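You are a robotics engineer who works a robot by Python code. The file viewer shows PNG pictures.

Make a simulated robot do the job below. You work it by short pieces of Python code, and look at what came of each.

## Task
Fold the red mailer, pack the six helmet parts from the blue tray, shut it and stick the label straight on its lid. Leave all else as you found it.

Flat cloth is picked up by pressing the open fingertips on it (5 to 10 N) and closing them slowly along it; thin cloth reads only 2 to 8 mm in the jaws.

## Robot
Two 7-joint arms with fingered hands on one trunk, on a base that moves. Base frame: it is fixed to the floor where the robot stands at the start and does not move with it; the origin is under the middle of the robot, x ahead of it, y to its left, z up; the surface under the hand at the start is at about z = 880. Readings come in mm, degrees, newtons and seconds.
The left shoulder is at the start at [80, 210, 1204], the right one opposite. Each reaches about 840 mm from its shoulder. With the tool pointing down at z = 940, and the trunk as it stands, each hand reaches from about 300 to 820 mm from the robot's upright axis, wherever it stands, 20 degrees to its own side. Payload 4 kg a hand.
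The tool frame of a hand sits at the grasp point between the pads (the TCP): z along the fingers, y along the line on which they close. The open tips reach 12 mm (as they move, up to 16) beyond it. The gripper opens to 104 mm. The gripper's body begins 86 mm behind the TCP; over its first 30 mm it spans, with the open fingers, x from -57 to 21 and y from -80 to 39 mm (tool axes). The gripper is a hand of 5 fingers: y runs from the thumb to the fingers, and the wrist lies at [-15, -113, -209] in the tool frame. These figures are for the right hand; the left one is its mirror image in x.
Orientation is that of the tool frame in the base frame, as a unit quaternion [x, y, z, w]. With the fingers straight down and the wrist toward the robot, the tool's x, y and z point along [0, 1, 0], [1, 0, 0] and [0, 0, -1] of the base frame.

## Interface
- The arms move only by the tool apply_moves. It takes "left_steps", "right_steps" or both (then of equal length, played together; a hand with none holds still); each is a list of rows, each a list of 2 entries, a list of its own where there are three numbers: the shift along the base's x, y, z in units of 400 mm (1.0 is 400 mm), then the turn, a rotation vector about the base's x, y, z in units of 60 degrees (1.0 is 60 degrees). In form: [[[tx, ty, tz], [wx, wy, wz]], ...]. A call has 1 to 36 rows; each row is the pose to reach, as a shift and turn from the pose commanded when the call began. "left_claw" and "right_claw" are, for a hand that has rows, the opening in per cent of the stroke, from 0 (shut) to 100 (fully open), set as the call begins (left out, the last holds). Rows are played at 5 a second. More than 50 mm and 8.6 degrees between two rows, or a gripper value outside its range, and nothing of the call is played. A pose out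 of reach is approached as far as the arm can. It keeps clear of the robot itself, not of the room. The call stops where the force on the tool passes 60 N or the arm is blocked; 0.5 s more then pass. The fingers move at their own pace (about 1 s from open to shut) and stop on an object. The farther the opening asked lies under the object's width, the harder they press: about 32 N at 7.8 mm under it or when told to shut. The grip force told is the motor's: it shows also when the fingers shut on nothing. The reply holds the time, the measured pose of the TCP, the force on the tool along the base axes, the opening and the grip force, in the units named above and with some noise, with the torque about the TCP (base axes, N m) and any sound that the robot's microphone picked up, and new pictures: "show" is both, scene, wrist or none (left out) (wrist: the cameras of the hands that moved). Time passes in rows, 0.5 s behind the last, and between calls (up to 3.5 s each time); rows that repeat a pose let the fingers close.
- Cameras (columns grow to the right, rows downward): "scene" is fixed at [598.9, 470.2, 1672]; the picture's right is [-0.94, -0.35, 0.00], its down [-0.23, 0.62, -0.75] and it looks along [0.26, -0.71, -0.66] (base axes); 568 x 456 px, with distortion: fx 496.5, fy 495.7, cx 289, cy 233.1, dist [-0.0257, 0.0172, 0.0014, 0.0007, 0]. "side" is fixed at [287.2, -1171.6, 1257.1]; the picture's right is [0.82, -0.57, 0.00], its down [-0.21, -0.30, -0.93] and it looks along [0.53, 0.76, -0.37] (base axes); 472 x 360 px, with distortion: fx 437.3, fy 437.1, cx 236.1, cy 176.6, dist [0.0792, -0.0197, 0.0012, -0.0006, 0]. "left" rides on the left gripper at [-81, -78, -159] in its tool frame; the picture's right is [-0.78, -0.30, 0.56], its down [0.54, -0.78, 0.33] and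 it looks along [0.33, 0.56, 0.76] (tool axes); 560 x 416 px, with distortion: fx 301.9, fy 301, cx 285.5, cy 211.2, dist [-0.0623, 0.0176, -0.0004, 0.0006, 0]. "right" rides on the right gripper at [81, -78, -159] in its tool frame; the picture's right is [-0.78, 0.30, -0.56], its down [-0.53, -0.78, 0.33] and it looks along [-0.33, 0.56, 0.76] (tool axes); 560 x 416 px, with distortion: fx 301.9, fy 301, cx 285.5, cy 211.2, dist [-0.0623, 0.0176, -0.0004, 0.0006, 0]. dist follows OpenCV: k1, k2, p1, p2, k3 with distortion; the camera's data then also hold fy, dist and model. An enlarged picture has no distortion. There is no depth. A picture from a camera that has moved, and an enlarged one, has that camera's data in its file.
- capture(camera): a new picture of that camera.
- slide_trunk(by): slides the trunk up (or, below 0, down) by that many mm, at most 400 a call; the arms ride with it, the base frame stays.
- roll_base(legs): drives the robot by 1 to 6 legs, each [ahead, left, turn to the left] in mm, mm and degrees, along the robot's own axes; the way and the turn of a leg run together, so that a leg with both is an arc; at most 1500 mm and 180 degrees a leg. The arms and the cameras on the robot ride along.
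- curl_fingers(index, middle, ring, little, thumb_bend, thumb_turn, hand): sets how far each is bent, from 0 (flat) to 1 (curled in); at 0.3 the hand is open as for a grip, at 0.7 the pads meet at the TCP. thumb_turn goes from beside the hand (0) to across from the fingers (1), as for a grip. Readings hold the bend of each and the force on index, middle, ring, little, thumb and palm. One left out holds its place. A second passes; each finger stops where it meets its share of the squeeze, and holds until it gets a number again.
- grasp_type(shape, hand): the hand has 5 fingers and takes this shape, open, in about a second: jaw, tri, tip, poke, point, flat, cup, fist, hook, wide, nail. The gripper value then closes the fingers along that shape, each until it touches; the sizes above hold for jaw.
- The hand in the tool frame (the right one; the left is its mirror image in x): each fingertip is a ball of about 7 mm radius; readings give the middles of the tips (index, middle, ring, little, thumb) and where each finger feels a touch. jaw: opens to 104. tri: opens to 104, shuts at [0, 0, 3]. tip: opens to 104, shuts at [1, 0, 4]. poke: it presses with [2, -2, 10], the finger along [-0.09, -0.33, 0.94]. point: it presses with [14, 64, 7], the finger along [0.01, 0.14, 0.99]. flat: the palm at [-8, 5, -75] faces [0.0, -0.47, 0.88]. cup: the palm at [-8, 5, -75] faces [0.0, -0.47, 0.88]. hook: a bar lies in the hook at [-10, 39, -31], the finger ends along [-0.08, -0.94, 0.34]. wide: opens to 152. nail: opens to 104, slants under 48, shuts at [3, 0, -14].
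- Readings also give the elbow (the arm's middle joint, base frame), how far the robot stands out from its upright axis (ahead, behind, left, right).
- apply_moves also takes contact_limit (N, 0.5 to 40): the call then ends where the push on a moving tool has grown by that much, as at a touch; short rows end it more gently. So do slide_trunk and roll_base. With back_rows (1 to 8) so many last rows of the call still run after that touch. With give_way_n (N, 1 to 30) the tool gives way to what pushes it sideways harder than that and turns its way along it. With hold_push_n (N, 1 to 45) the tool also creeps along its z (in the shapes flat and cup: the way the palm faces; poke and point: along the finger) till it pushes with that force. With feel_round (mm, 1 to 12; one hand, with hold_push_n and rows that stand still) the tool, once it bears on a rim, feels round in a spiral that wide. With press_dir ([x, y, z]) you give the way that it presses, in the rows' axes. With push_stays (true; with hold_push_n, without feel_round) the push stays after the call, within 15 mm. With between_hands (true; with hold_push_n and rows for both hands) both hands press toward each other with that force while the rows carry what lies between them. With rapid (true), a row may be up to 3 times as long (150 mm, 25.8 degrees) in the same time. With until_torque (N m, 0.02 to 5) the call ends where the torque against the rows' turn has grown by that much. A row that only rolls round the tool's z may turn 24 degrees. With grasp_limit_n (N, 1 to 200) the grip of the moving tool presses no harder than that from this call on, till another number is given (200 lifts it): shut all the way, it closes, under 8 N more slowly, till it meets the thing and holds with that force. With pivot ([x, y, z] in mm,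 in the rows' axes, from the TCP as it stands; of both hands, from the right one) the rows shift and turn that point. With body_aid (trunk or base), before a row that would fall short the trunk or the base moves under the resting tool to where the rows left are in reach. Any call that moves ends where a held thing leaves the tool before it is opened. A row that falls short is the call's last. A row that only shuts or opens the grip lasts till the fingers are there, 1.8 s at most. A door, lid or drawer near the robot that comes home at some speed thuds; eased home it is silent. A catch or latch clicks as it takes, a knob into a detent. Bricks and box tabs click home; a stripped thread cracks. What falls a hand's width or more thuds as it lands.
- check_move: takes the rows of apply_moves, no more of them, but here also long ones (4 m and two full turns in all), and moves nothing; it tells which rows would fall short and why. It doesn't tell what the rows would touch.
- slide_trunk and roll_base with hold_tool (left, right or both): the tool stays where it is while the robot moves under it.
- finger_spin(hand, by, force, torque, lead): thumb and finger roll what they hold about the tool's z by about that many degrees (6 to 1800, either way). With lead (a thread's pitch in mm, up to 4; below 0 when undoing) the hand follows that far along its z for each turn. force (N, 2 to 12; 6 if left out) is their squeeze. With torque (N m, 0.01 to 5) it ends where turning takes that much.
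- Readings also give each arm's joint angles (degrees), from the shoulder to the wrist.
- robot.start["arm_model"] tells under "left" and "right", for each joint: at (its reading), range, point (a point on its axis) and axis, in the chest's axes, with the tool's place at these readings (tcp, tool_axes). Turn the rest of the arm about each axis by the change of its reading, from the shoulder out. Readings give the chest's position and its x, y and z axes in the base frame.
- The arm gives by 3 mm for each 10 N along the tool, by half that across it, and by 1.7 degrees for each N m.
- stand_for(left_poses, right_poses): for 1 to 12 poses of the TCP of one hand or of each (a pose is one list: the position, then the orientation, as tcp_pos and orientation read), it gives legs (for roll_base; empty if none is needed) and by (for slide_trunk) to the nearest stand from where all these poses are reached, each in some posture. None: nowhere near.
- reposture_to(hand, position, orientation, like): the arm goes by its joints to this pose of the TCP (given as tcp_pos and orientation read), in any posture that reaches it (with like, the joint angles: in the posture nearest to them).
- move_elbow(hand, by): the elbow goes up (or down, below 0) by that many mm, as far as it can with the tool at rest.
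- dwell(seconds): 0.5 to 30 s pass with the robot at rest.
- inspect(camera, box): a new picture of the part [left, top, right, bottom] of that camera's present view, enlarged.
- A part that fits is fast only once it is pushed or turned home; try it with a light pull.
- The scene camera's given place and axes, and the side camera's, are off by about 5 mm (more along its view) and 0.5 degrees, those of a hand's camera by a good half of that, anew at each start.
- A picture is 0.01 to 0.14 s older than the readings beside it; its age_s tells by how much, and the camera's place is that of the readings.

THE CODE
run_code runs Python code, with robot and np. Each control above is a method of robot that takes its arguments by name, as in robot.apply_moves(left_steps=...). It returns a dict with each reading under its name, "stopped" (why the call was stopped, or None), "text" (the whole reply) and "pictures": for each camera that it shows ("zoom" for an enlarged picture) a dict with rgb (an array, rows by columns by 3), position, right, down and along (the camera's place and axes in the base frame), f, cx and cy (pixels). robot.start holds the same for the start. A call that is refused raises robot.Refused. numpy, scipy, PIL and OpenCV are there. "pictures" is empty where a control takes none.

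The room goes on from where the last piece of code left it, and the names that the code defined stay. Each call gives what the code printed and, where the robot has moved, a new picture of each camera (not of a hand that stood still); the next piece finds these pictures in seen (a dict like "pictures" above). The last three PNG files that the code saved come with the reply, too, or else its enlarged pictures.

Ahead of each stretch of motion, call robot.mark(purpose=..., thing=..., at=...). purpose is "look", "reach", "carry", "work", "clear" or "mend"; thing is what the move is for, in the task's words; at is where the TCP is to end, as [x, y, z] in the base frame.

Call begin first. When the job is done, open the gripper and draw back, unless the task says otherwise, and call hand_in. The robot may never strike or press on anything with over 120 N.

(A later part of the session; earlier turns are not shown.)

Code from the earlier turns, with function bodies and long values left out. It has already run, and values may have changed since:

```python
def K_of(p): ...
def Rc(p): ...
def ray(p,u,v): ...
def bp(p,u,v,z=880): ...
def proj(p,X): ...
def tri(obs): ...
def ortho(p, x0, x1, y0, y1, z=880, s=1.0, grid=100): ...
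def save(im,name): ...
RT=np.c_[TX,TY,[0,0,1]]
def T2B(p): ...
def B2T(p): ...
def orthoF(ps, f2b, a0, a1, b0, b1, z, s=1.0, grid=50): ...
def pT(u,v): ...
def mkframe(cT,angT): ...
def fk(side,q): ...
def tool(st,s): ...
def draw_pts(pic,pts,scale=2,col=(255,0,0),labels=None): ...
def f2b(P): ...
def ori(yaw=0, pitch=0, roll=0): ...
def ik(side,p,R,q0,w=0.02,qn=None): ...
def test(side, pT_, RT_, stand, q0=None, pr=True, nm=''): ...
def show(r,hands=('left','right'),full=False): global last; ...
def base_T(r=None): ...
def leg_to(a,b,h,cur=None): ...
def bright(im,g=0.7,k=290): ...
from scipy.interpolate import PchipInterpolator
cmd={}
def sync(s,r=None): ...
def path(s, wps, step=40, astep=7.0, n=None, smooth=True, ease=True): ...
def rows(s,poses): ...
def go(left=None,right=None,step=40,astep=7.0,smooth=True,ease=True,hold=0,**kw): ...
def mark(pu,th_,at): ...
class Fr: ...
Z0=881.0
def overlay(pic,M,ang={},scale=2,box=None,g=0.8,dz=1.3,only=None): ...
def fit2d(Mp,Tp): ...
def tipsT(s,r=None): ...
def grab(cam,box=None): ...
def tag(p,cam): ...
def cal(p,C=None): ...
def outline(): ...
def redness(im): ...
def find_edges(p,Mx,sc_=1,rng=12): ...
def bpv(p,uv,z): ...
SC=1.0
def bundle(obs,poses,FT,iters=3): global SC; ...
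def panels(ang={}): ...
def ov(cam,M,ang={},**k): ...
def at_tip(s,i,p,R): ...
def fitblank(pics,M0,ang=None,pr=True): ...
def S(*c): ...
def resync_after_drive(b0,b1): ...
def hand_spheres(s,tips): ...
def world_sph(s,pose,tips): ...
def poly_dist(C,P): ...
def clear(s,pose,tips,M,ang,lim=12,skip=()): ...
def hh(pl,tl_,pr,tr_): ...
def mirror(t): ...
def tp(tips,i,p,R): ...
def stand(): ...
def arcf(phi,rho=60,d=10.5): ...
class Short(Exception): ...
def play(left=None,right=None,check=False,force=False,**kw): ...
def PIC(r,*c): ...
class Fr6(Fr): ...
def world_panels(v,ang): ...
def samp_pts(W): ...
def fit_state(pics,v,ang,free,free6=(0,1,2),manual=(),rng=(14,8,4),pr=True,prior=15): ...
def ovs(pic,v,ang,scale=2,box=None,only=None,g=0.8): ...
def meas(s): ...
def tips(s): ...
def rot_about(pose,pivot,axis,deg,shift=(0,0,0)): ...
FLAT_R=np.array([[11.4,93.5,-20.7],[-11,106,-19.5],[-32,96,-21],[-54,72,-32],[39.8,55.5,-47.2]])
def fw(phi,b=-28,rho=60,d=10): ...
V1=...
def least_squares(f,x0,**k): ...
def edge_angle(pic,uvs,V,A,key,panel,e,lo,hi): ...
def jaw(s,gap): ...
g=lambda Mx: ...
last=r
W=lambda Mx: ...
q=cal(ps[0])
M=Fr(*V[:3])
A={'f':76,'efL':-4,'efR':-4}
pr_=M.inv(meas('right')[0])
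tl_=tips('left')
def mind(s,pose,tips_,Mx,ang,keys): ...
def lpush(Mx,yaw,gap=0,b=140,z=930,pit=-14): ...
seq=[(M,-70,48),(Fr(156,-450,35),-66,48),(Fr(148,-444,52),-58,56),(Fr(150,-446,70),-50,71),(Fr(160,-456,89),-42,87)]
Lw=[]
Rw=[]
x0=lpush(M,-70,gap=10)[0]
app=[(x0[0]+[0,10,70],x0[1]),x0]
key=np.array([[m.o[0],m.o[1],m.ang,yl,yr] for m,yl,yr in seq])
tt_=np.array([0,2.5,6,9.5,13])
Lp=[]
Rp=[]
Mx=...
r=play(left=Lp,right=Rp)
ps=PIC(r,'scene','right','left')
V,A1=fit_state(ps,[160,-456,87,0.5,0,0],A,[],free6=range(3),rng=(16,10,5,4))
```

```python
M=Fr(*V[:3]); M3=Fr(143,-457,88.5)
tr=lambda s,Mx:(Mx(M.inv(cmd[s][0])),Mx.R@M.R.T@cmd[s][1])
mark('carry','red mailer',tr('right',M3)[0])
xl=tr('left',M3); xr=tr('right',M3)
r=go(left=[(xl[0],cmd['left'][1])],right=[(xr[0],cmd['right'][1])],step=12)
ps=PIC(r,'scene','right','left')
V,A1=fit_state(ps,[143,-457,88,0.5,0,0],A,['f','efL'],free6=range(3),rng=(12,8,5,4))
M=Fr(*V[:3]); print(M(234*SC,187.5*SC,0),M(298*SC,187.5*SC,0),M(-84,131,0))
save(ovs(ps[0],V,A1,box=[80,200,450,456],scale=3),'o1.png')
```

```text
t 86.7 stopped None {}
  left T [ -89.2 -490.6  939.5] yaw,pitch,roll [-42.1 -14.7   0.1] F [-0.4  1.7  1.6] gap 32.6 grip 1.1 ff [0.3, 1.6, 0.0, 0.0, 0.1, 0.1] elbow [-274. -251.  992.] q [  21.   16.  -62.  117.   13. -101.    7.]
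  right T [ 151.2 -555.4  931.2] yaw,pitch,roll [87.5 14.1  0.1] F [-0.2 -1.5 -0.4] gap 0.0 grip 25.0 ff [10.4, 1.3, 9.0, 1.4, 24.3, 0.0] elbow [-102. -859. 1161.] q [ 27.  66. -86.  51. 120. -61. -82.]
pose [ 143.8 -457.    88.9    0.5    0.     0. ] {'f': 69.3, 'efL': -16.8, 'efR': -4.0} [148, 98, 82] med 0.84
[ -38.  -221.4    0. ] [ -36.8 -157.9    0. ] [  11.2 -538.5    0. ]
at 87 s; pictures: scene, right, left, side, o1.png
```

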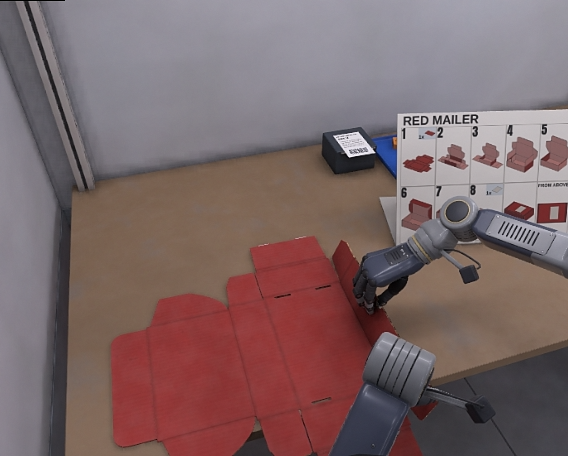

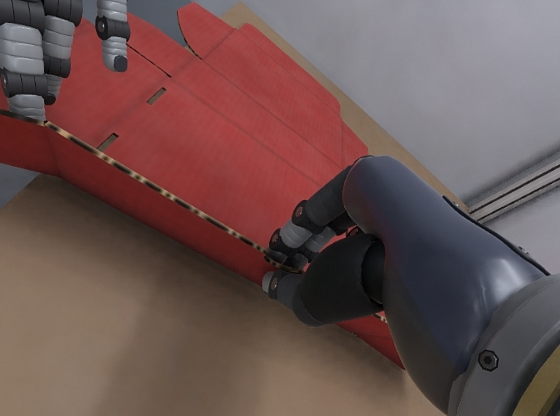

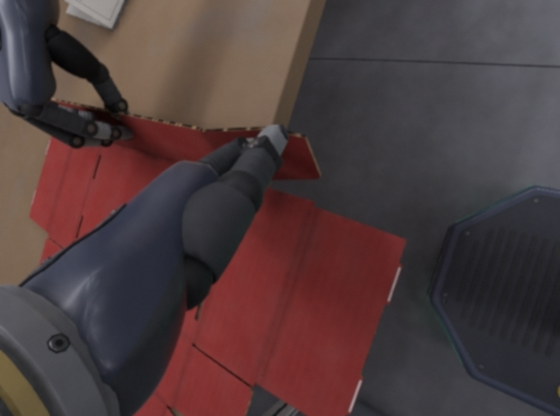

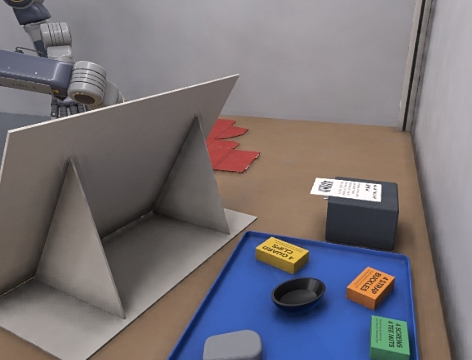

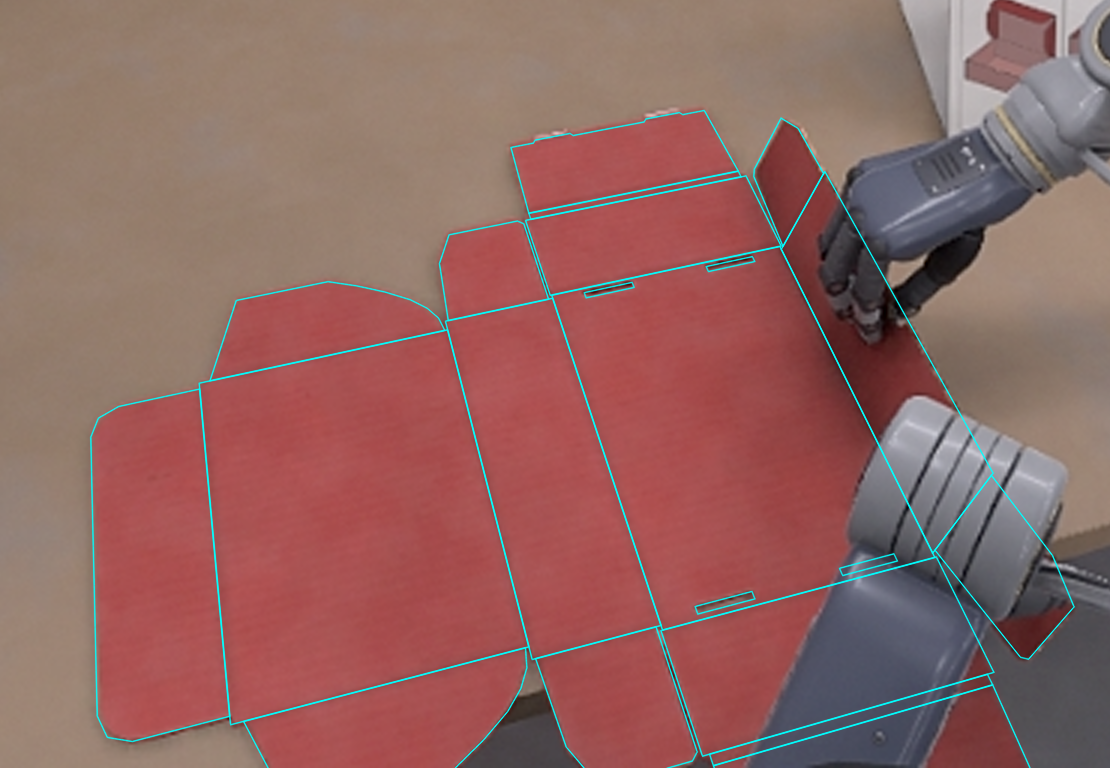

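```python
A={'f':76,'efL':-5,'efR':-5}
HOLD_R=mirror(HOLD_L0) if 'HOLD_L0' in globals() else FLAT_R
st2=(-485,-505,0,1284)
for yaw,pit,a in [(0,-28,-30),(0,-15,-10),(-25,-28,-35),(-25,-15,-20),(-45,-20,-35),(-45,-10,-25),(-60,-15,-30)]:
    h=tp(FLAT_R,1,M(a,10,888),M.ori(yaw,pit))
    fr=mind('right',h,FLAT_R,M,A,['f','efL','efR'])
    lim=[p for p in range(100,150,2) if mind('right',h,FLAT_R,M,{**A,'b':p},['b','lid','tuck','wL','wR','ebL'])[0]<3]
    q,e,ea,P=test('right',*h,st2,q0=[20,50,-60,70,40,-70,-20],pr=False)
    print(yaw,pit,a,'front %.0f %s %s'%fr,'lid hits at',lim[:1],mind('right',h,FLAT_R,M,{**A,'b':lim[0]},['b','lid','tuck','wL'])[1:],'ik',round(e),q.round())
```

```text
0 -28 -30 front 13 f th lid hits at [126] ('tuck', 'flange') ik 0 [ -1.  68. -53.  29.  57. -83. -66.]
0 -15 -10 front 2 f th lid hits at [134] ('tuck', 'flange') ik 0 [  2.  64. -48.  29.  63. -78. -73.]
-25 -28 -35 front 8 f litT lid hits at [124] ('tuck', 'wrist') ik 0 [  7.  61. -57.  49.  52. -85. -32.]
-25 -15 -20 front 2 f palm lid hits at [132] ('tuck', 'flange') ik 0 [ 14.  53. -56.  58.  54. -75. -35.]
-45 -20 -35 front -2 f litT lid hits at [124] ('tuck', 'wrist') ik 0 [ 14.  51. -58.  66.  43. -80.  -6.]
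-45 -10 -25 front -6 f palm lid hits at [134] ('tuck', 'flange') ik 0 [ 19.  43. -59.  73.  40. -71.  -8.]
-60 -15 -30 front -0 f litT lid hits at [114] ('wL', 'cam') ik 0 [ 13.  44. -57.  74.  31. -78.  14.]
at 87 s; pictures: none, as the robot has not moved
```

```python
pR,RR_=cmd['right']; pL,RL=cmd['left']; up=-RR_[:,2]
mark('clear','red mailer',pR+up*70)
Rp=[(pR,RR_),(pR+up*4,RR_),(pR+up*25,RR_),(pR+up*52,M.ori(-6,8)),(pR+up*72+[10,15,4],M.ori(-12,2)),(pR+[30,10,85],M.ori(-17,-4))]
Lp=path('left',[(pL+[5,40,10],RL),(pL+[40,130,30],ori(-22,-10))],n=6)
r=play(left=Lp,right=Rp,rc=45)
b0=base_T(); r=robot.roll_base(legs=[[-72,0,0]]); show(r); b1=base_T(); print(b1); sync('left');sync('right')
r=robot.grasp_type(shape='flat',hand='right'); last=r; print(r['right_fingertips'])
ps=[grab('scene'),grab('right'),grab('left')]
V,A1=fit_state(ps,V,A,['f','efL','efR'],free6=range(3),rng=(8,5,4)); M=Fr(*V[:3])
```

```text
off left [-2.   5.   0.5] ang 1.2
t 88.5 stopped None {}
  left T [ -52.  -358.   969.1] yaw,pitch,roll [-22.  -11.2  -0.3] F [-0.  -0.5  0.1] gap 32.6 grip 0.1 ff [0.0, 0.0, 0.0, 0.1, 0.0, 0.0] elbow [-319. -257.  987.] q [  43.   10.  -52.  126.   13. -105.   -5.]
  right T [ 180.5 -543.3 1015.4] yaw,pitch,roll [72.3 -4.2 -0. ] F [-1.  -0.8  0.8] gap 45.2 grip 0.0 ff [0.0, 0.1, 0.0, 0.1, 0.0, 0.0] elbow [ -64. -838. 1266.] q [ 20.  86. -95.  58. 111. -58. -42.]
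t 90.1 stopped None {}
  left T [-125.7 -359.3  969.8] yaw,pitch,roll [-22.2 -10.8  -0.3] F [ 0.1  0.  -0.4] gap 32.6 grip 0.0 ff [0.0, 0.0, 0.0, 0.0, 0.1, 0.1] elbow [-392. -256.  987.] q [  43.   10.  -52.  126.   13. -105.   -5.]
  right T [ 105.7 -543.  1014.4] yaw,pitch,roll [71.9 -4.2 -0. ] F [0.3 0.3 0. ] gap 44.7 grip 0.1 ff [0.0, 0.0, 0.0, 0.1, 0.1, 0.0] elbow [-136. -837. 1267.] q [ 20.  86. -95.  58. 111. -58. -42.]
[-491.1 -503.6    0. ]
[[11.1, 92.3, -20.6], [-11.3, 102.6, -16.5], [-32.1, 91.1, -17.2], [-53.6, 70.3, -30.8], [46.3, 53.7, -45.3]]
pose [ 145.  -456.1   88.     0.5    0.     0. ] {'f': 71.2, 'efL': -7.7, 'efR': -5.9} [164, 115, 120] med 0.80
at 91 s; pictures: scene, right, left, side
```

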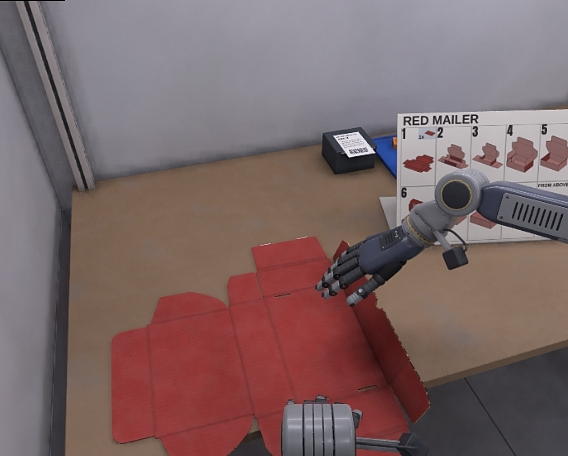

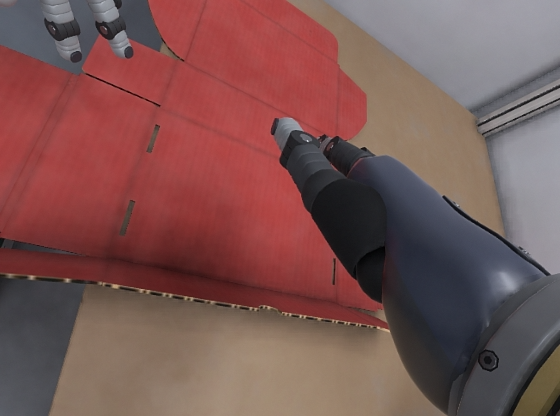

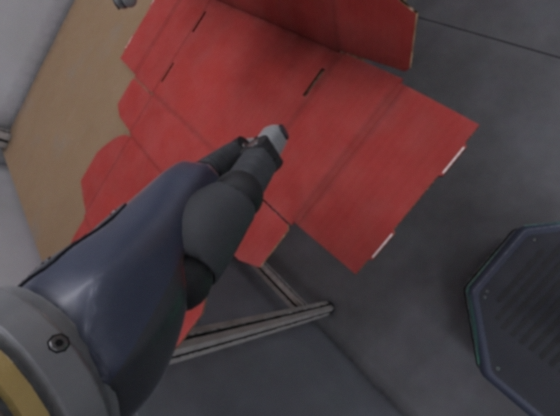

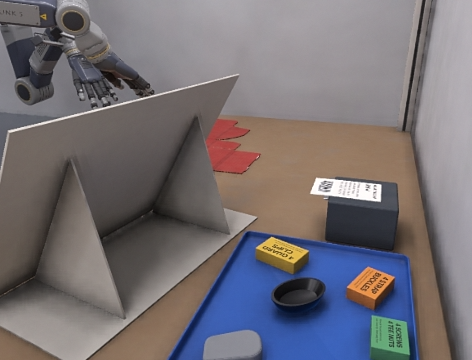

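```python
A={'f':72,'efL':-7,'efR':-6}
TL=tips('left'); TR=np.array([[11.4,92.8,-20.6],[-11,104,-17.5],[-32,93,-19],[-53.6,71,-31],[43,54.5,-46]])
holdR=tp(TR,1,M(-12,35,888.5),M.ori(-20,-19))
print(clear('right',holdR,TR,M,A,skip=('base',)))
def bw(phi,rho,b,d,roll,pit=6,yaw=0):
    f=np.radians(phi); p=M(84.3+rho*np.cos(f)+d*np.sin(f),b,Z0+rho*np.sin(f)-d*np.cos(f))
    return tp(TL,1,p,ori(yaw,pit,-roll))
BK=['b','lid','tuck','wL','ebL']
def bw_touch(phi,rho,b,roll,pit=6,yaw=0,gap=0,ang=None):
    d=60
    for _ in range(14):
        x=bw(phi,rho,b,d,roll,pit,yaw); m=mind('left',x,TL,M,{**A,'b':phi,**(ang or {})},BK); d-=0.8*(m[0]-gap)
    return x,m,d
print(ori(0,0,-30)[:,2])
plan=[(0,188,162,8,10),(15,186,160,12,8),(35,184,158,25,6),(60,180,158,45,4),(85,176,156,58,2),(105,165,150,58,0),(118,125,125,52,-4),(126,75,105,46,-8),(136,60,100,40,-10),(146,58,100,32,-10)]
q=last['left_joint angles']
for phi,rho,b,roll,pit in plan:
    x,m,d=bw_touch(phi,rho,b,roll,pit)
    q,e,ea,P=test('left',*x,stand(),q0=q,pr=False)
    print(phi,m[1:],'d %.0f'%d,clear('left',x,TL,M,{**A,'b':phi},lim=5),hh(x,TL,holdR,TR),'ik',round(e),q.round(),'el',P[3].round(),'wr',P[5].round())
```

```text
['table-midT 1']
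[ 0.  -0.5 -0.9]
0 ('wL', 'mid') d 24 ['wL-mid 0', 'wL-idx 4', 'table-midT -0'] thT/thT 263 ik 0 [ 65. -14. -18. 102.  38. -63. -55.] el [-458. -374.  997.] wr [-255. -154. 1008.]
15 ('wL', 'idx') d 29 ['wL-idx 0', 'wL-mid 3'] thT/thT 260 ik 0 [ 65. -10. -19. 109.  36. -74. -44.] el [-450. -354.  991.] wr [-247. -142. 1058.]
35 ('wL', 'idx') d 40 ['wL-idx 0', 'wL-idxT 4'] idxT/thT 253 ik 0 [ 65.  -2. -19. 112.  44. -90. -28.] el [-431. -316.  984.] wr [-240. -118. 1106.]
60 ('wL', 'idxT') d 41 ['wL-idxT 0', 'wL-idx 3'] idxT/thT 235 ik 0 [ 64.   3. -19. 114.  59. -99.  -6.] el [-419. -291.  983.] wr [-236. -113. 1139.]
85 ('wL', 'idxT') d 30 ['wL-idxT 0'] idxT/cam 184 ik 0 [ 60.  -1. -24. 121.  65. -96.   8.] el [-432. -310.  984.] wr [-230. -162. 1149.]
105 ('wL', 'idxT') d 20 ['wL-idxT 0'] idxT/cam 117 ik 0 [ 53.  -7. -31. 124.  56. -87.  12.] el [-453. -329.  987.] wr [-220. -224. 1145.]
118 ('wL', 'idxT') d 15 ['wL-idxT 0', 'wL-ringT 3'] midT/thT 83 ik 0 [ 48.  -3. -36. 116.  49. -82.  11.] el [-441. -307.  984.] wr [-182. -247. 1124.]
126 ('wL', 'idxT') d 12 ['b-ringT 2', 'b-midT 3', 'lid-idxT 0', 'lid-midT 3', 'ebL-ringT 2', 'wL-idxT 0'] idxT/thT 59 ik 0 [ 47.   4. -37. 106.  47. -81.   8.] el [-420. -282.  983.] wr [-146. -240. 1100.]
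136 ('b', 'ringT') d 10 ['b-ringT 0', 'b-midT 1', 'lid-idxT 1', 'ebL-ringT 2', 'wL-idxT 1'] idxT/thT 45 ik 0 [ 45.   6. -40. 105.  42. -81.  10.] el [-409. -271.  983.] wr [-133. -255. 1103.]
146 ('b', 'ringT') d 11 ['b-ringT 0', 'b-midT 2', 'lid-idxT 3', 'ebL-ringT 2', 'wL-idxT 3'] idxT/thT 33 ik 0 [ 41.   7. -43. 106.  32. -80.  15.] el [-404. -267.  984.] wr [-134. -287. 1114.]
at 91 s; pictures: none, as the robot has not moved
```

```python
def bw(phi,rho,b,d,roll,pit=6,yaw=0):
    f=np.radians(phi); p=M(84.3+rho*np.cos(f)+d*np.sin(f),b,Z0+rho*np.sin(f)-d*np.cos(f))
    return tp(TL,0,p,ori(yaw,pit,-roll))
plan=[(8,172,184,8,10),(18,172,170,12,9),(35,172,162,22,6),(60,174,160,38,4),(85,174,160,50,2),(105,168,156,52,0),(117,130,130,48,-4),(125,82,112,44,-8)]
q=last['left_joint angles']; BW=[]
for phi,rho,b,roll,pit in plan:
    x,m,d=bw_touch(phi,rho,b,roll,pit); BW.append(x)
    q,e,ea,P=test('left',*x,stand(),q0=q,pr=False)
    print(phi,m[1:],'d %.0f'%d,clear('left',x,TL,M,{**A,'b':phi},lim=5),'ik',round(e),q.round(),'wr',P[5].round())
und=bw_touch(0,172,186,6,10,gap=4)[0]; print(clear('left',und,TL,M,A),M.inv(und[0]+und[1]@TL[1]),(und[0]+und[1]@TL[1]))
Lw=[(und[0]+[-35,-45,75],ori(-8,4,-3)),(und[0]+[-38,-5,8],und[1]),und]
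Rw=[(holdR[0]+[0,0,45],holdR[1]),(holdR[0]+[0,0,10],holdR[1])]
Lp=path('left',Lw,n=12)
print([clear('left',x,TL,M,A,lim=6) for x in Lp]); go(left=Lw,right=Rw,check=True)
```

```text
8 ('wL', 'mid') d 16 ['wL-mid 0', 'wL-idx 2'] ik 0 [ 68. -12. -18. 106.  37. -70. -52.] wr [-260. -136. 1039.]
18 ('wL', 'idx') d 21 ['wL-idx 0'] ik 0 [ 67.  -7. -20. 107.  38. -76. -43.] wr [-243. -128. 1064.]
35 ('wL', 'thT') d 35 ['wL-thT 0'] ik 0 [ 66.   1. -21. 107.  43. -86. -30.] wr [-227. -107. 1097.]
60 ('wL', 'thT') d 24 ['wL-thT 0'] ik 0 [ 63.   5. -22. 113.  53. -95. -10.] wr [-220. -120. 1139.]
85 ('wL', 'idxT') d 9 ['wL-idxT 0'] ik 0 [ 59.  -1. -27. 120.  56. -92.   4.] wr [-217. -176. 1146.]
105 ('wL', 'idxT') d 9 ['wL-idxT 0'] ik 0 [ 53.  -6. -33. 121.  50. -86.   8.] wr [-208. -226. 1137.]
117 ('wL', 'idxT') d 9 ['lid-idxT 4', 'wL-idxT 0'] ik 0 [ 50.  -0. -37. 112.  47. -81.   8.] wr [-169. -240. 1113.]
125 ('lid', 'idxT') d 9 ['b-idxT 2', 'b-ringT 4', 'lid-idxT 0', 'wL-idxT 3'] ik 0 [ 48.   5. -38. 102.  47. -79.   5.] wr [-136. -229. 1087.]
['wL-mid 4', 'wL-idx 10', 'table-midT 7'] [289.5 169.8 856.2] [ -14.6 -160.9  856.2]
[[], [], [], [], [], [], [], [], [], [], [], ['wL-mid 4']]
9 rows: every row is in reach
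at 91 s; pictures: scene, side
```

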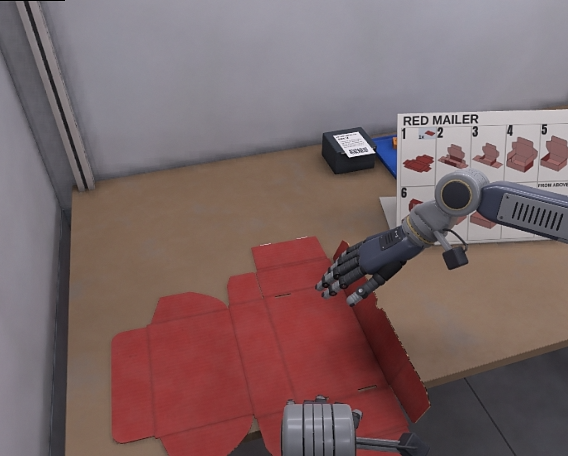

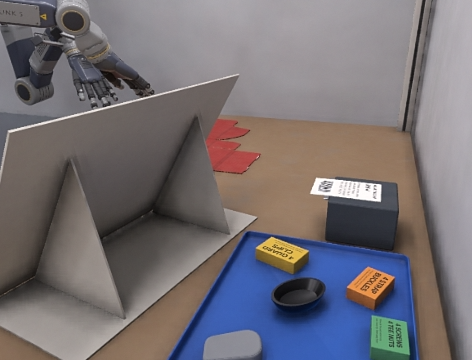

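```python
plan=[(8,156,184,8,10),(18,158,174,12,9),(35,162,169,22,6),(60,168,168,38,4),(85,170,165,50,2),(105,166,156,52,0),(117,130,130,48,-4),(125,82,112,44,-8)]
BW=[]
for phi,rho,b,roll,pit in plan:
    x,m,d=bw_touch(phi,rho,b,roll,pit); BW.append(x); print(phi,m[1:],'d %.0f'%d,clear('left',x,TL,M,{**A,'b':phi},lim=6))
und=bw_touch(0,156,186,6,10,gap=4)[0]
Lw=[(und[0]+[-35,-45,75],ori(-8,4,-3)),(und[0]+[-38,-5,8],und[1]),und]
mark('reach','red mailer back wall',und[0])
r=go(left=Lw,right=Rw,step=32)
print(M.inv(tipsT('left')),M.inv(tipsT('right')))
mark('work','red mailer base',holdR[0])
r=go(right=[(holdR[0]-[0,0,3],holdR[1])],step=5,hold=5,hold_push_n=17,press_dir=[0,0,-1],push_stays=True)
print(M.inv(tipsT('right')),r.get('right_touch'))
```

```text
8 ('wL', 'mid') d 16 ['wL-mid 0', 'wL-idx 2']
18 ('wL', 'idx') d 19 ['wL-idx 0']
35 ('wL', 'idx') d 16 ['wL-idx 0']
60 ('wL', 'idxT') d 9 ['wL-idxT 0', 'wL-idx 2']
85 ('wL', 'idxT') d 9 ['wL-idxT 0']
105 ('wL', 'idxT') d 9 ['wL-idxT 0']
117 ('wL', 'idxT') d 9 ['lid-idxT 4', 'wL-idxT 0']
125 ('lid', 'idxT') d 9 ['b-idxT 2', 'b-ringT 4', 'b-midT 5', 'lid-idxT 0', 'wL-idxT 3']
t 93.8 stopped None {}
  left T [-114.6 -192.2  824.1] yaw,pitch,roll [ 0.2  9.9 -5.9] F [-0.8 -0.   0. ] gap 32.6 grip 0.1 ff [0.0, 0.0, 0.0, 0.0, 0.0, 0.0] elbow [-456. -389. 1002.] q [ 68. -17. -19. 104.  37. -64. -59.]
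  right T [  60.8 -559.6  917.3] yaw,pitch,roll [ 68. -19.   0.] F [ 0.3 -1.  -0.6] gap 0.0 grip 0.0 ff [0.1, 0.0, 0.0, 0.0, 0.0, 0.0] elbow [-132. -813. 1254.] q [  16.   83. -107.   60.  100.  -55.  -27.]
[[240.2 186.1 855.7]
 [273.5 170.  856.1]
 [284.4 190.1 846. ]
 [317.5 202.7 865.3]
 [221.6 220.5 882.4]] [[-12.9  58.4 906.1]
 [ -9.3  33.4 900.5]
 [-24.5  15.8 908.5]
 [-46.8   0.1 926.7]
 [-28.4  93.8 942.8]]
  off right [ 3.7  2.8 -9.7] ang 3.6
t 96.1 stopped None {}
  right T [  64.1 -556.5  893.1] yaw,pitch,roll [ 68.  -15.5  -0.5] F [-3.1 -2.8 15.8] gap 0.0 grip 0.0 ff [0.1, 16.1, 0.1, 0.1, 0.1, 0.1] elbow [-136. -821. 1230.] q [  17.   78. -106.   59.   99.  -51.  -30.]
[[ -8.5  55.4 888.8]
 [ -3.8  30.2 886.1]
 [-20.9  12.5 890.6]
 [-44.2  -2.7 908.1]
 [-26.6  91.5 922.3]] [None, [-11.5, 109.0, -19.4], None, None, None]
at 96 s; pictures: scene, right, left, side
```

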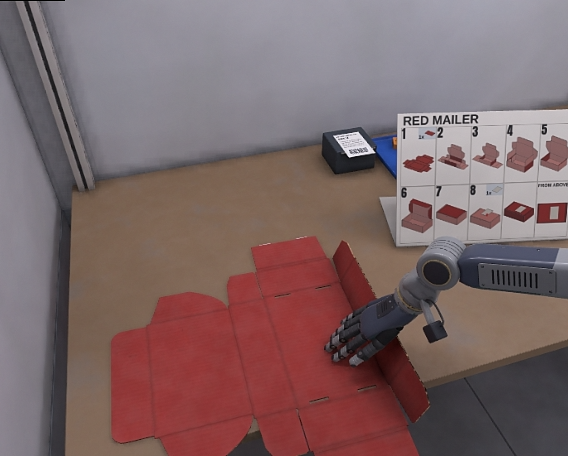

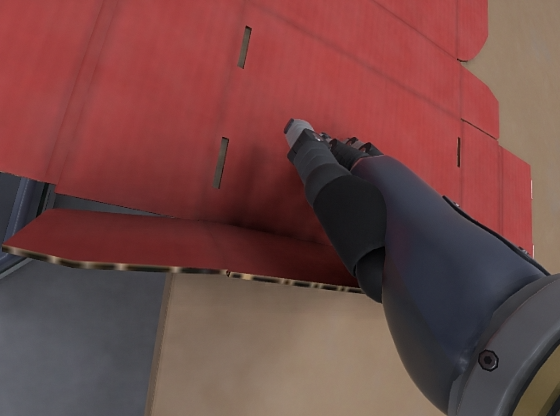

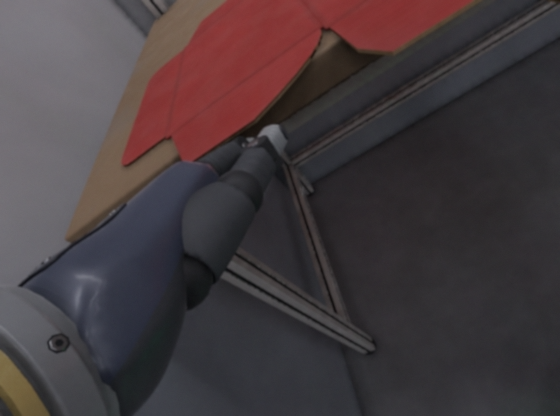

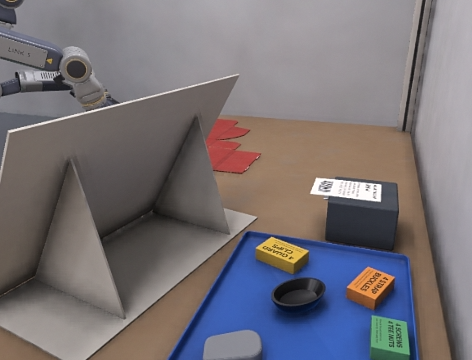

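```python
mark('work','red mailer back wall',BW[3][0])
Lp=path('left',[(und[0]+[1,-1,24],und[1])]+BW[:4],step=16,astep=5)
print([ [c for c in clear('left',x,TL,M,A,lim=4) if 'table' in c] for x in Lp[:8]])
r=play(left=Lp+[Lp[-1]]*2); show(r,['right']); print(r.get('left_touch'),np.array(r['left_mean force'])@RT)
ps=[tag(r['pictures']['scene'],'scene'),tag(r['pictures']['left'],'left'),grab('right'),tag(r['pictures']['side'],'side')]
V1,A1=fit_state(ps,V,{**A,'b':54,'lid':6,'wL':4},['b','lid','wL'],free6=range(3),rng=(16,10,5,4))
save(ovs(ps[0],V1,A1,box=[100,180,470,456],scale=3),'o1.png')
```

```text
[[], [], [], [], [], [], [], []]
t 100.0 stopped None {}
  left T [-100.9 -269.4  993.2] yaw,pitch,roll [  1.    3.6 -37.8] F [-1.8  2.  -1.1] gap 33.6 grip 1.1 ff [0.1, 2.8, 0.0, 0.1, 0.0, 0.0] elbow [-423. -302.  983.] q [ 64.   1. -22. 118.  52. -96.  -9.]
t 100.0 stopped None {}
  right T [  66.8 -554.2  895.4] yaw,pitch,roll [ 67.7 -15.1  -0.7] F [ 1.3  1.5 17.2] gap 0.0 grip 0.1 ff [0.0, 17.2, 0.0, 0.1, 0.0, 0.0] elbow [-136. -821. 1230.] q [  17.   78. -106.   59.   99.  -50.  -30.]
[None, [10.7, 111.7, -15.7], None, None, None] [-1.6  2.3 -1.1]
Traceback (most recent call last):
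  File "code69", line 6, in <module>
    ps=[tag(r['pictures']['scene'],'scene'),tag(r['pictures']['left'],'left'),grab('right'),tag(r['pictures']['side'],'side')]
                                                                                                ~~~~~~~~~~~~~^^^^^^^^
KeyError: 'side'
at 100 s; pictures: scene, right, left, side
```

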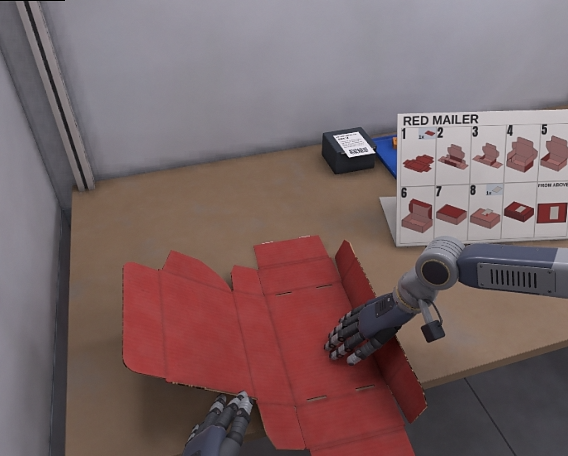

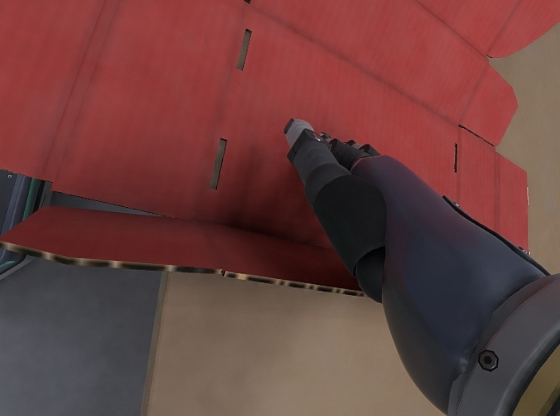

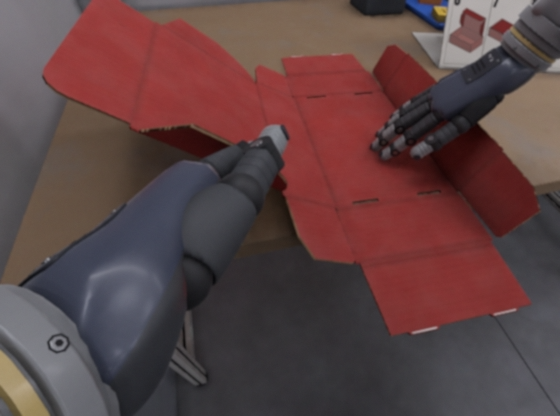

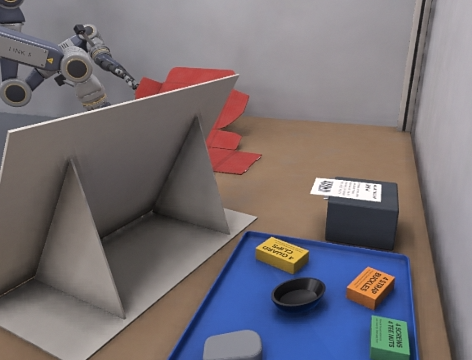

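```python
ps=S('scene','left','right','side')
V1,A1=fit_state(ps,V,{**A,'b':38,'lid':8,'wL':25},['b','lid','wL','tuck','wR'],free6=range(3),rng=(22,16,10,5,4))
save(ovs(ps[0],V1,A1,box=[100,180,470,456],scale=3),'o1.png');save(ovs(ps[1],V1,A1),'o2.png')
print(M.inv(tipsT('left')))
```

```text
pose [ 147.  -456.2   86.7    0.5    0.     0. ] {'f': 72.0, 'efL': -7.0, 'efR': -6.0, 'b': 28.3, 'lid': 9.9, 'wL': 52.4, 'tuck': -0.6, 'wR': 0.6} [171, 188, 41, 109] med 0.65
[[ 178.3  166.1 1022.6]
 [ 209.3  152.  1002.5]
 [ 211.   172.1  990.7]
 [ 249.9  182.8  990.3]
 [ 178.   199.3 1057.3]]
at 100 s; pictures: o1.png, o2.png
```

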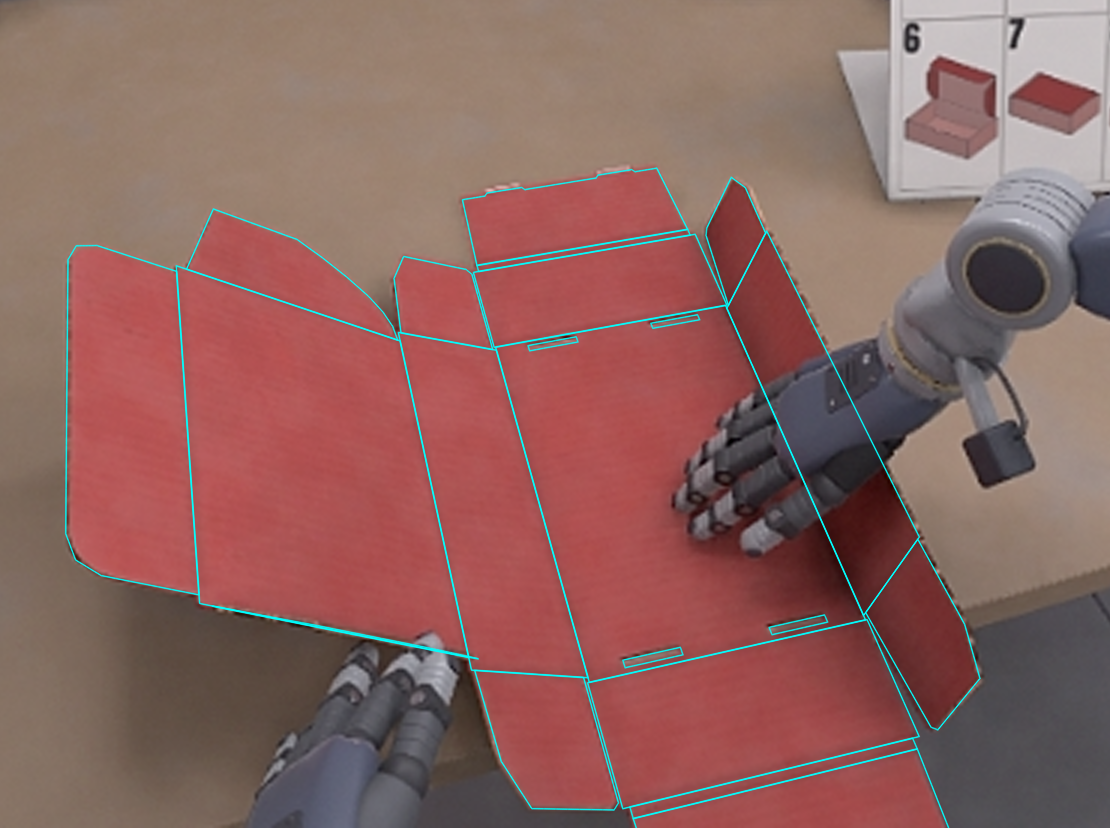

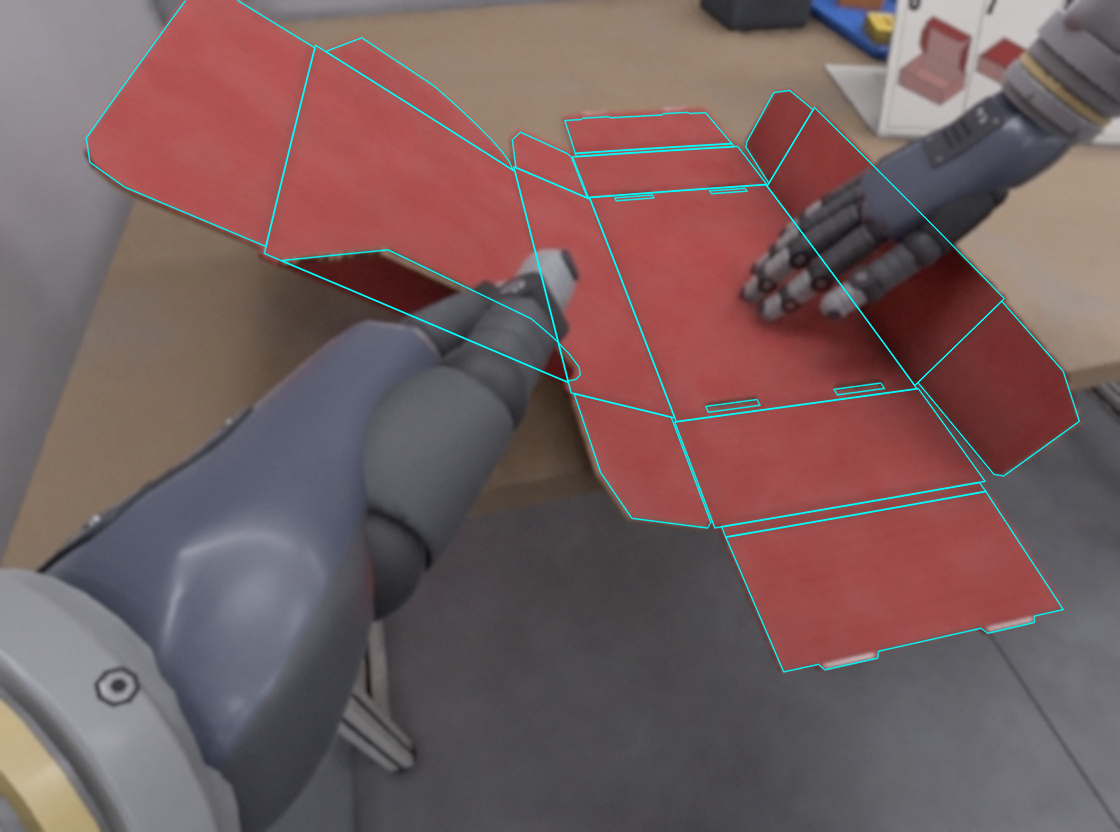

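```python
M=Fr(*V1[:3]); V=V1; TL=tips('left'); print(TL)
def lidpt(phi,lid,along,b,w):
    f=np.radians(phi);g_=np.radians(phi+lid)
    a=84.3+75.4*np.cos(f)+along*np.cos(g_)-w*np.sin(g_); z=Z0+75.4*np.sin(f)+along*np.sin(g_)+w*np.cos(g_); return M(a,b,z)
def lid_touch(phi,lid,wing,along,b,roll,pit,yaw,keys=BK,gap=0):
    w=-70; an={**A,'b':phi,'lid':lid,'wL':wing}
    for _ in range(20):
        x=tp(TL,1,lidpt(phi,lid,along,b,w),ori(yaw,pit,-roll)); m=mind('left',x,TL,M,an,keys); w+=0.7*(m[0]-gap)
    return x,m,w,an
pm=tipsT('left')[1]; print(M.inv(pm),M.inv(lidpt(28.3,9.9,99,155,31)))
an={**A,'b':28.3,'lid':9.9,'wL':52}
T1=[tp(TL,1,pm,ori(y,p,-g_)) for y,p,g_ in ((-3,8,20),(-7,14,0),(-10,20,-20))]
for x in T1: print(clear('left',x,TL,M,an,lim=6))
q=last['left_joint angles']; T2=[]
for row in [(29,10,38,97,142,-22,21,-10),(31,10,25,95,122,-22,22,-12),(35,9,20,92,98,-22,22,-14),(55,8,16,90,92,-12,16,-22),(75,8,15,85,92,8,8,-26),(95,7,15,75,92,30,2,-20),(110,5,15,45,92,42,-2,-12),(120,2,15,5,92,44,-6,-6)]:
    x,m,w,an=lid_touch(*row); T2.append(x); q,e,ea,P=test('left',*x,stand(),q0=q,pr=False)
    print(row[0],m[1:],'w %.0f'%w,clear('left',x,TL,M,an,lim=6),clear('right',meas('right'),tips('right'),M,an,lim=5,skip=('base',))[:-1],'ik',round(e),q.round(),'wr',P[5].round())
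go(left=T1+T2,check=True,step=30,astep=7)
```

```text
[[-21.4  87.2 -15.2]
 [ 14.8 103.  -16.8]
 [ 24.2  82.6 -10.5]
 [ 55.6  75.4 -34.8]
 [-41.6  55.8 -45.5]]
[ 205.7  158.8 1002.5] [ 209.3  155.  1002.3]
['wL-midT 1']
['wL-midT 1']
['wL-midT 1']
29 ('wL', 'midT') w 6 ['wL-midT 0', 'wL-mid 4'] [] ik 0 [ 50. -20. -18. 119.  30. -49. -68.] wr [-255. -217. 1078.]
31 ('wL', 'midT') w -9 ['lid-midT 0', 'wL-midT 0', 'wL-mid 1', 'wL-idxT 5'] [] ik 0 [ 50. -15. -18. 114.  34. -49. -70.] wr [-236. -202. 1066.]
35 ('wL', 'thT') w -17 ['lid-mid 0', 'lid-idxT 3', 'lid-idx 4', 'wL-thT 0', 'wL-mid 0', 'wL-idx 2'] [] ik 0 [ 49. -10. -20. 110.  33. -49. -67.] wr [-211. -196. 1067.]
55 ('wL', 'thT') w -33 ['lid-idxT 6', 'wL-thT 0', 'wL-idxT 6'] [] ik 0 [ 47.   3. -21. 113.  33. -72. -51.] wr [-185. -179. 1130.]
75 ('wL', 'idxT') w -37 ['lid-idxT 0', 'wL-idxT 0', 'wL-thT 5'] [] ik 0 [ 42.  19. -21. 111.  42. -94. -26.] wr [-143. -175. 1193.]
95 ('lid', 'idxT') w -32 ['lid-idxT 0', 'wL-idxT 1'] [] ik 0 [ 35.  22. -20. 107.  51. -98.  -3.] wr [-117. -195. 1196.]
110 ('lid', 'idxT') w -22 ['lid-idxT 0', 'wL-idxT 3'] [] ik 0 [ 32.  14. -21. 105.  52. -90.   5.] wr [-119. -217. 1150.]
120 ('lid', 'idxT') w -17 ['lid-idxT 0', 'wL-idxT 5'] [] ik 0 [ 32.  10. -21. 102.  49. -85.   4.] wr [-120. -224. 1113.]
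29 rows: every row is in reach
at 100 s; pictures: scene, side
```

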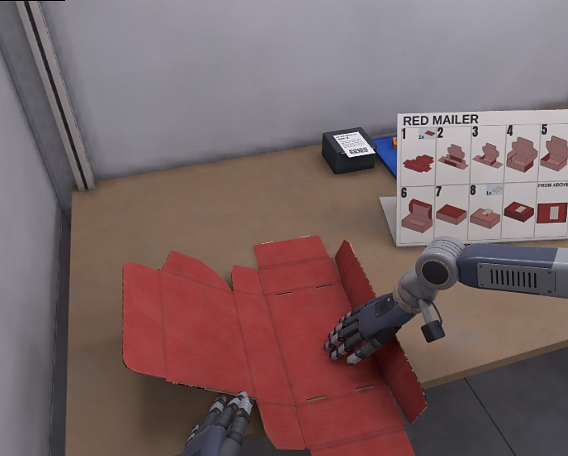

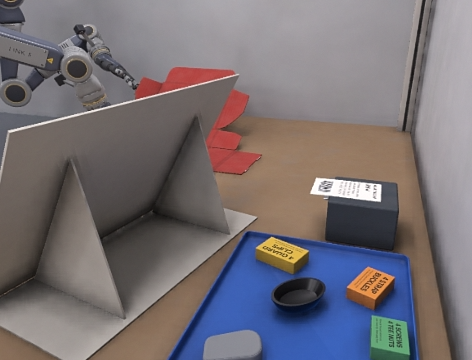

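```python
T1=[tp(TL,1,pm,ori(y,p,-g_)) for y,p,g_ in ((-3,8,20),(-7,14,0),(-10,20,-22))]
T2=[]
for row in [(29,10,38,97,142,-30,21,-10),(31,10,25,95,122,-32,22,-12),(36,9,20,92,96,-32,22,-14),(55,8,16,90,88,-20,17,-22)]:
    x,m,w,an=lid_touch(*row); T2.append(x); print(row[0],m[1:],'w %.0f'%w,clear('left',x,TL,M,an,lim=9))
mark('work','red mailer back wall',T2[-1][0])
r=go(left=T1+T2,step=22,astep=7,hold=2); show(r,['right']); print(r.get('left_touch'),np.array(r['left_mean force'])@RT)
ps=PIC(r,'scene','left')+[grab('right'),grab('side')]
V1,A1=fit_state(ps,V,{**A,'b':53,'lid':8,'wL':22},['b','lid','wL','tuck','wR'],free6=range(3),rng=(22,16,10,5,4))
save(ovs(ps[0],V1,A1,box=[100,150,470,456],scale=3),'o1.png')
```

```text
29 ('wL', 'midT') w 6 ['wL-midT 0', 'wL-mid 4']
31 ('wL', 'midT') w -9 ['lid-midT 0', 'lid-mid 7', 'wL-midT 0', 'wL-mid 0']
36 ('lid', 'mid') w -17 ['lid-mid 0', 'lid-idx 7', 'lid-midT 8', 'wL-mid 0', 'wL-idx 7', 'wL-thT 7']
55 ('wL', 'thT') w -30 ['lid-idx 6', 'lid-idxT 6', 'wL-thT 0', 'wL-idx 6', 'wL-th 8']
t 104.8 stopped None {}
  left T [ -14.9 -220.8  961. ] yaw,pitch,roll [-21.8  17.1  20.2] F [0.1 0.9 0.2] gap 33.6 grip 0.1 ff [0.1, 0.0, 0.0, 0.1, 0.0, 0.1] elbow [-433. -309.  984.] q [ 52.  -2. -28. 115.  28. -65. -57.]
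t 104.8 stopped None {}
  right T [  66.5 -554.3  895.1] yaw,pitch,roll [ 67.7 -14.9  -0.7] F [-0.2 -0.1 16.9] gap 0.0 grip 0.2 ff [0.0, 17.3, 0.0, 0.0, 0.0, 0.1] elbow [-137. -823. 1227.] q [  18.   78. -106.   59.   99.  -50.  -30.]
None [ 0.2 -0.3  0.2]
pose [ 147.5 -456.1   86.6    0.5    0.     0. ] {'f': 72.0, 'efL': -7.0, 'efR': -6.0, 'b': 7.3, 'lid': 16.5, 'wL': 32.6, 'tuck': 4.6, 'wR': 0.0} [118, 53, 51, 32] med 0.92
at 105 s; pictures: scene, left, side, o1.png
```

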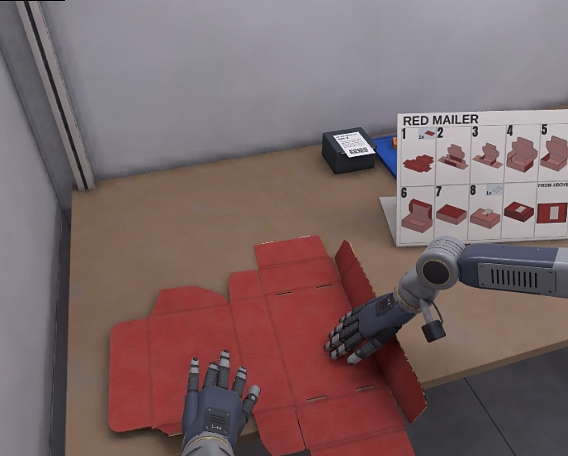

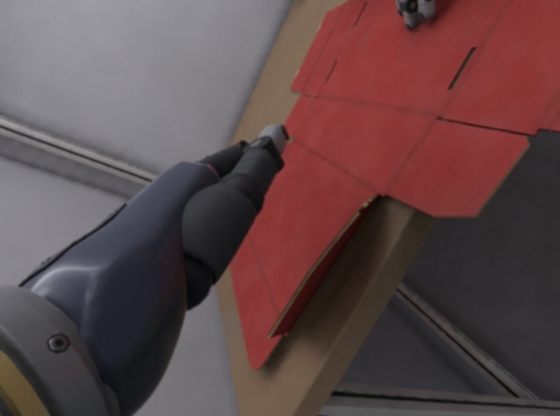

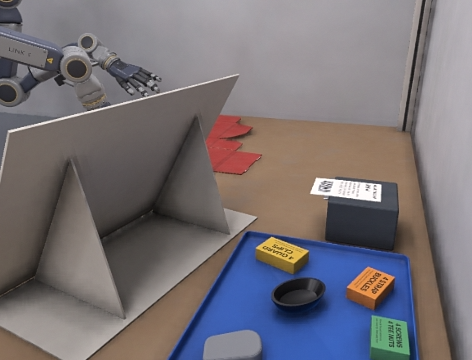

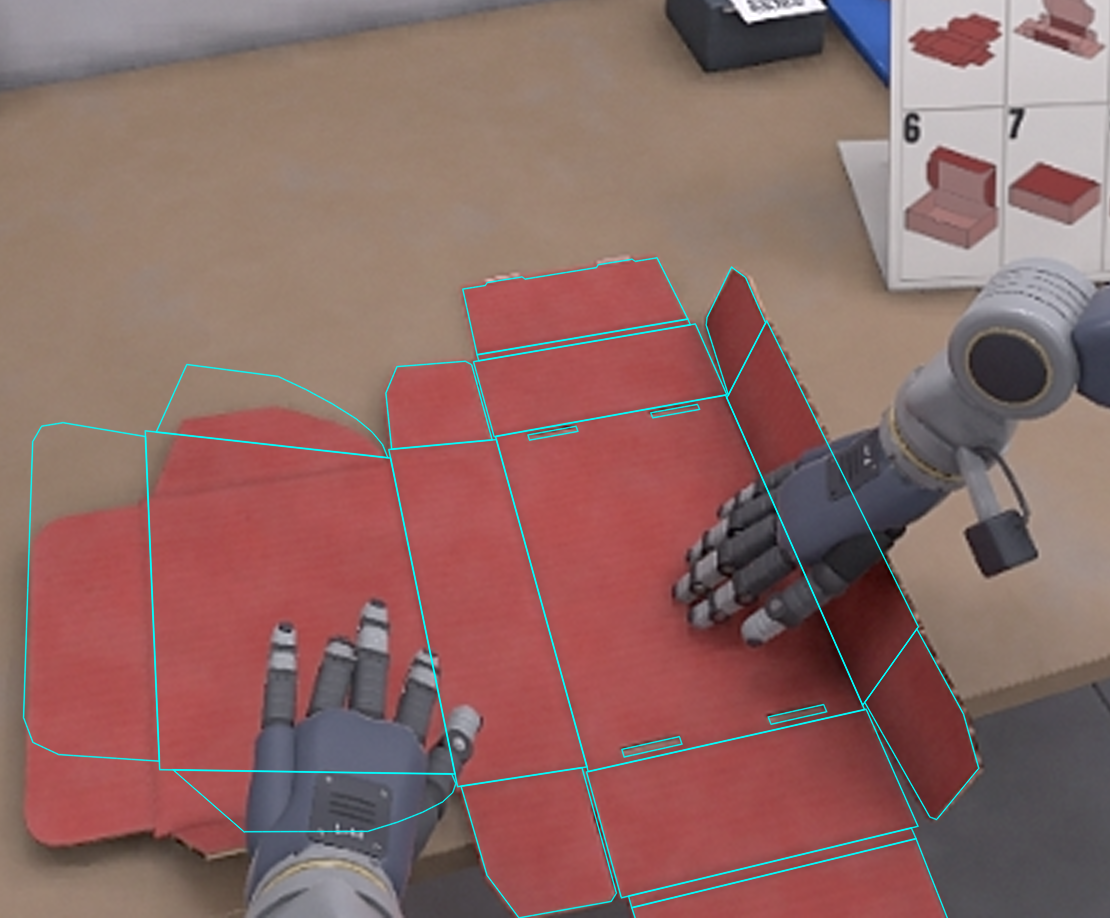

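```python
V1,A1=fit_state(ps,V,{**A,'b':5,'lid':1,'wL':50},['b','lid','wL','tuck','wR'],free6=range(3),rng=(16,10,5,4))
save(ovs(ps[0],V1,A1,box=[100,200,470,456],scale=3),'o1.png');save(ovs(ps[1],V1,A1),'o2.png')
W=world_panels(V1,A1); print(W['lid'],W['tuck'],W['wL'],W['ebL'])
```

```text
pose [ 147.3 -456.    86.6    0.5    0.     0. ] {'f': 72.0, 'efL': -7.0, 'efR': -6.0, 'b': 5.7, 'lid': -3.8, 'wL': 49.8, 'tuck': -0.6, 'wR': -0.6} [175, 93, 77, 62] med 0.83
[[ 276.5 -303.9  889. ]
 [ 286.2 -138.6  894.5]
 [  46.5 -124.5  894.5]
 [  36.7 -289.9  889. ]] [[ 281.2 -138.3  894.5]
 [ 284.3  -86.8  895.7]
 [ 279.1  -73.6  895.9]
 [ 265.5  -67.8  896.1]
 [  75.3  -56.7  896.1]
 [  61.1  -60.8  895.9]
 [  54.4  -73.3  895.7]
 [  51.4 -124.8  894.5]] [[  36.9 -287.9  889.1]
 [  29.3 -285.8  898.2]
 [  22.6 -279.7  906.8]
 [  16.1 -269.6  915.4]
 [   9.3 -253.7  925. ]
 [   3.3 -235.7  933.9]
 [  -1.7 -216.8  941.8]
 [   2.1 -153.4  943.9]
 [  46.  -131.5  894.3]] [[  24.6 -361.4  881.8]
 [ -50.7 -356.9  881.8]
 [ -54.4 -352.8  882.2]
 [ -51.5 -302.5  887.2]
 [ -25.  -292.2  888.4]
 [  28.7 -291.4  888.8]]
at 105 s; pictures: o1.png, o2.png
```

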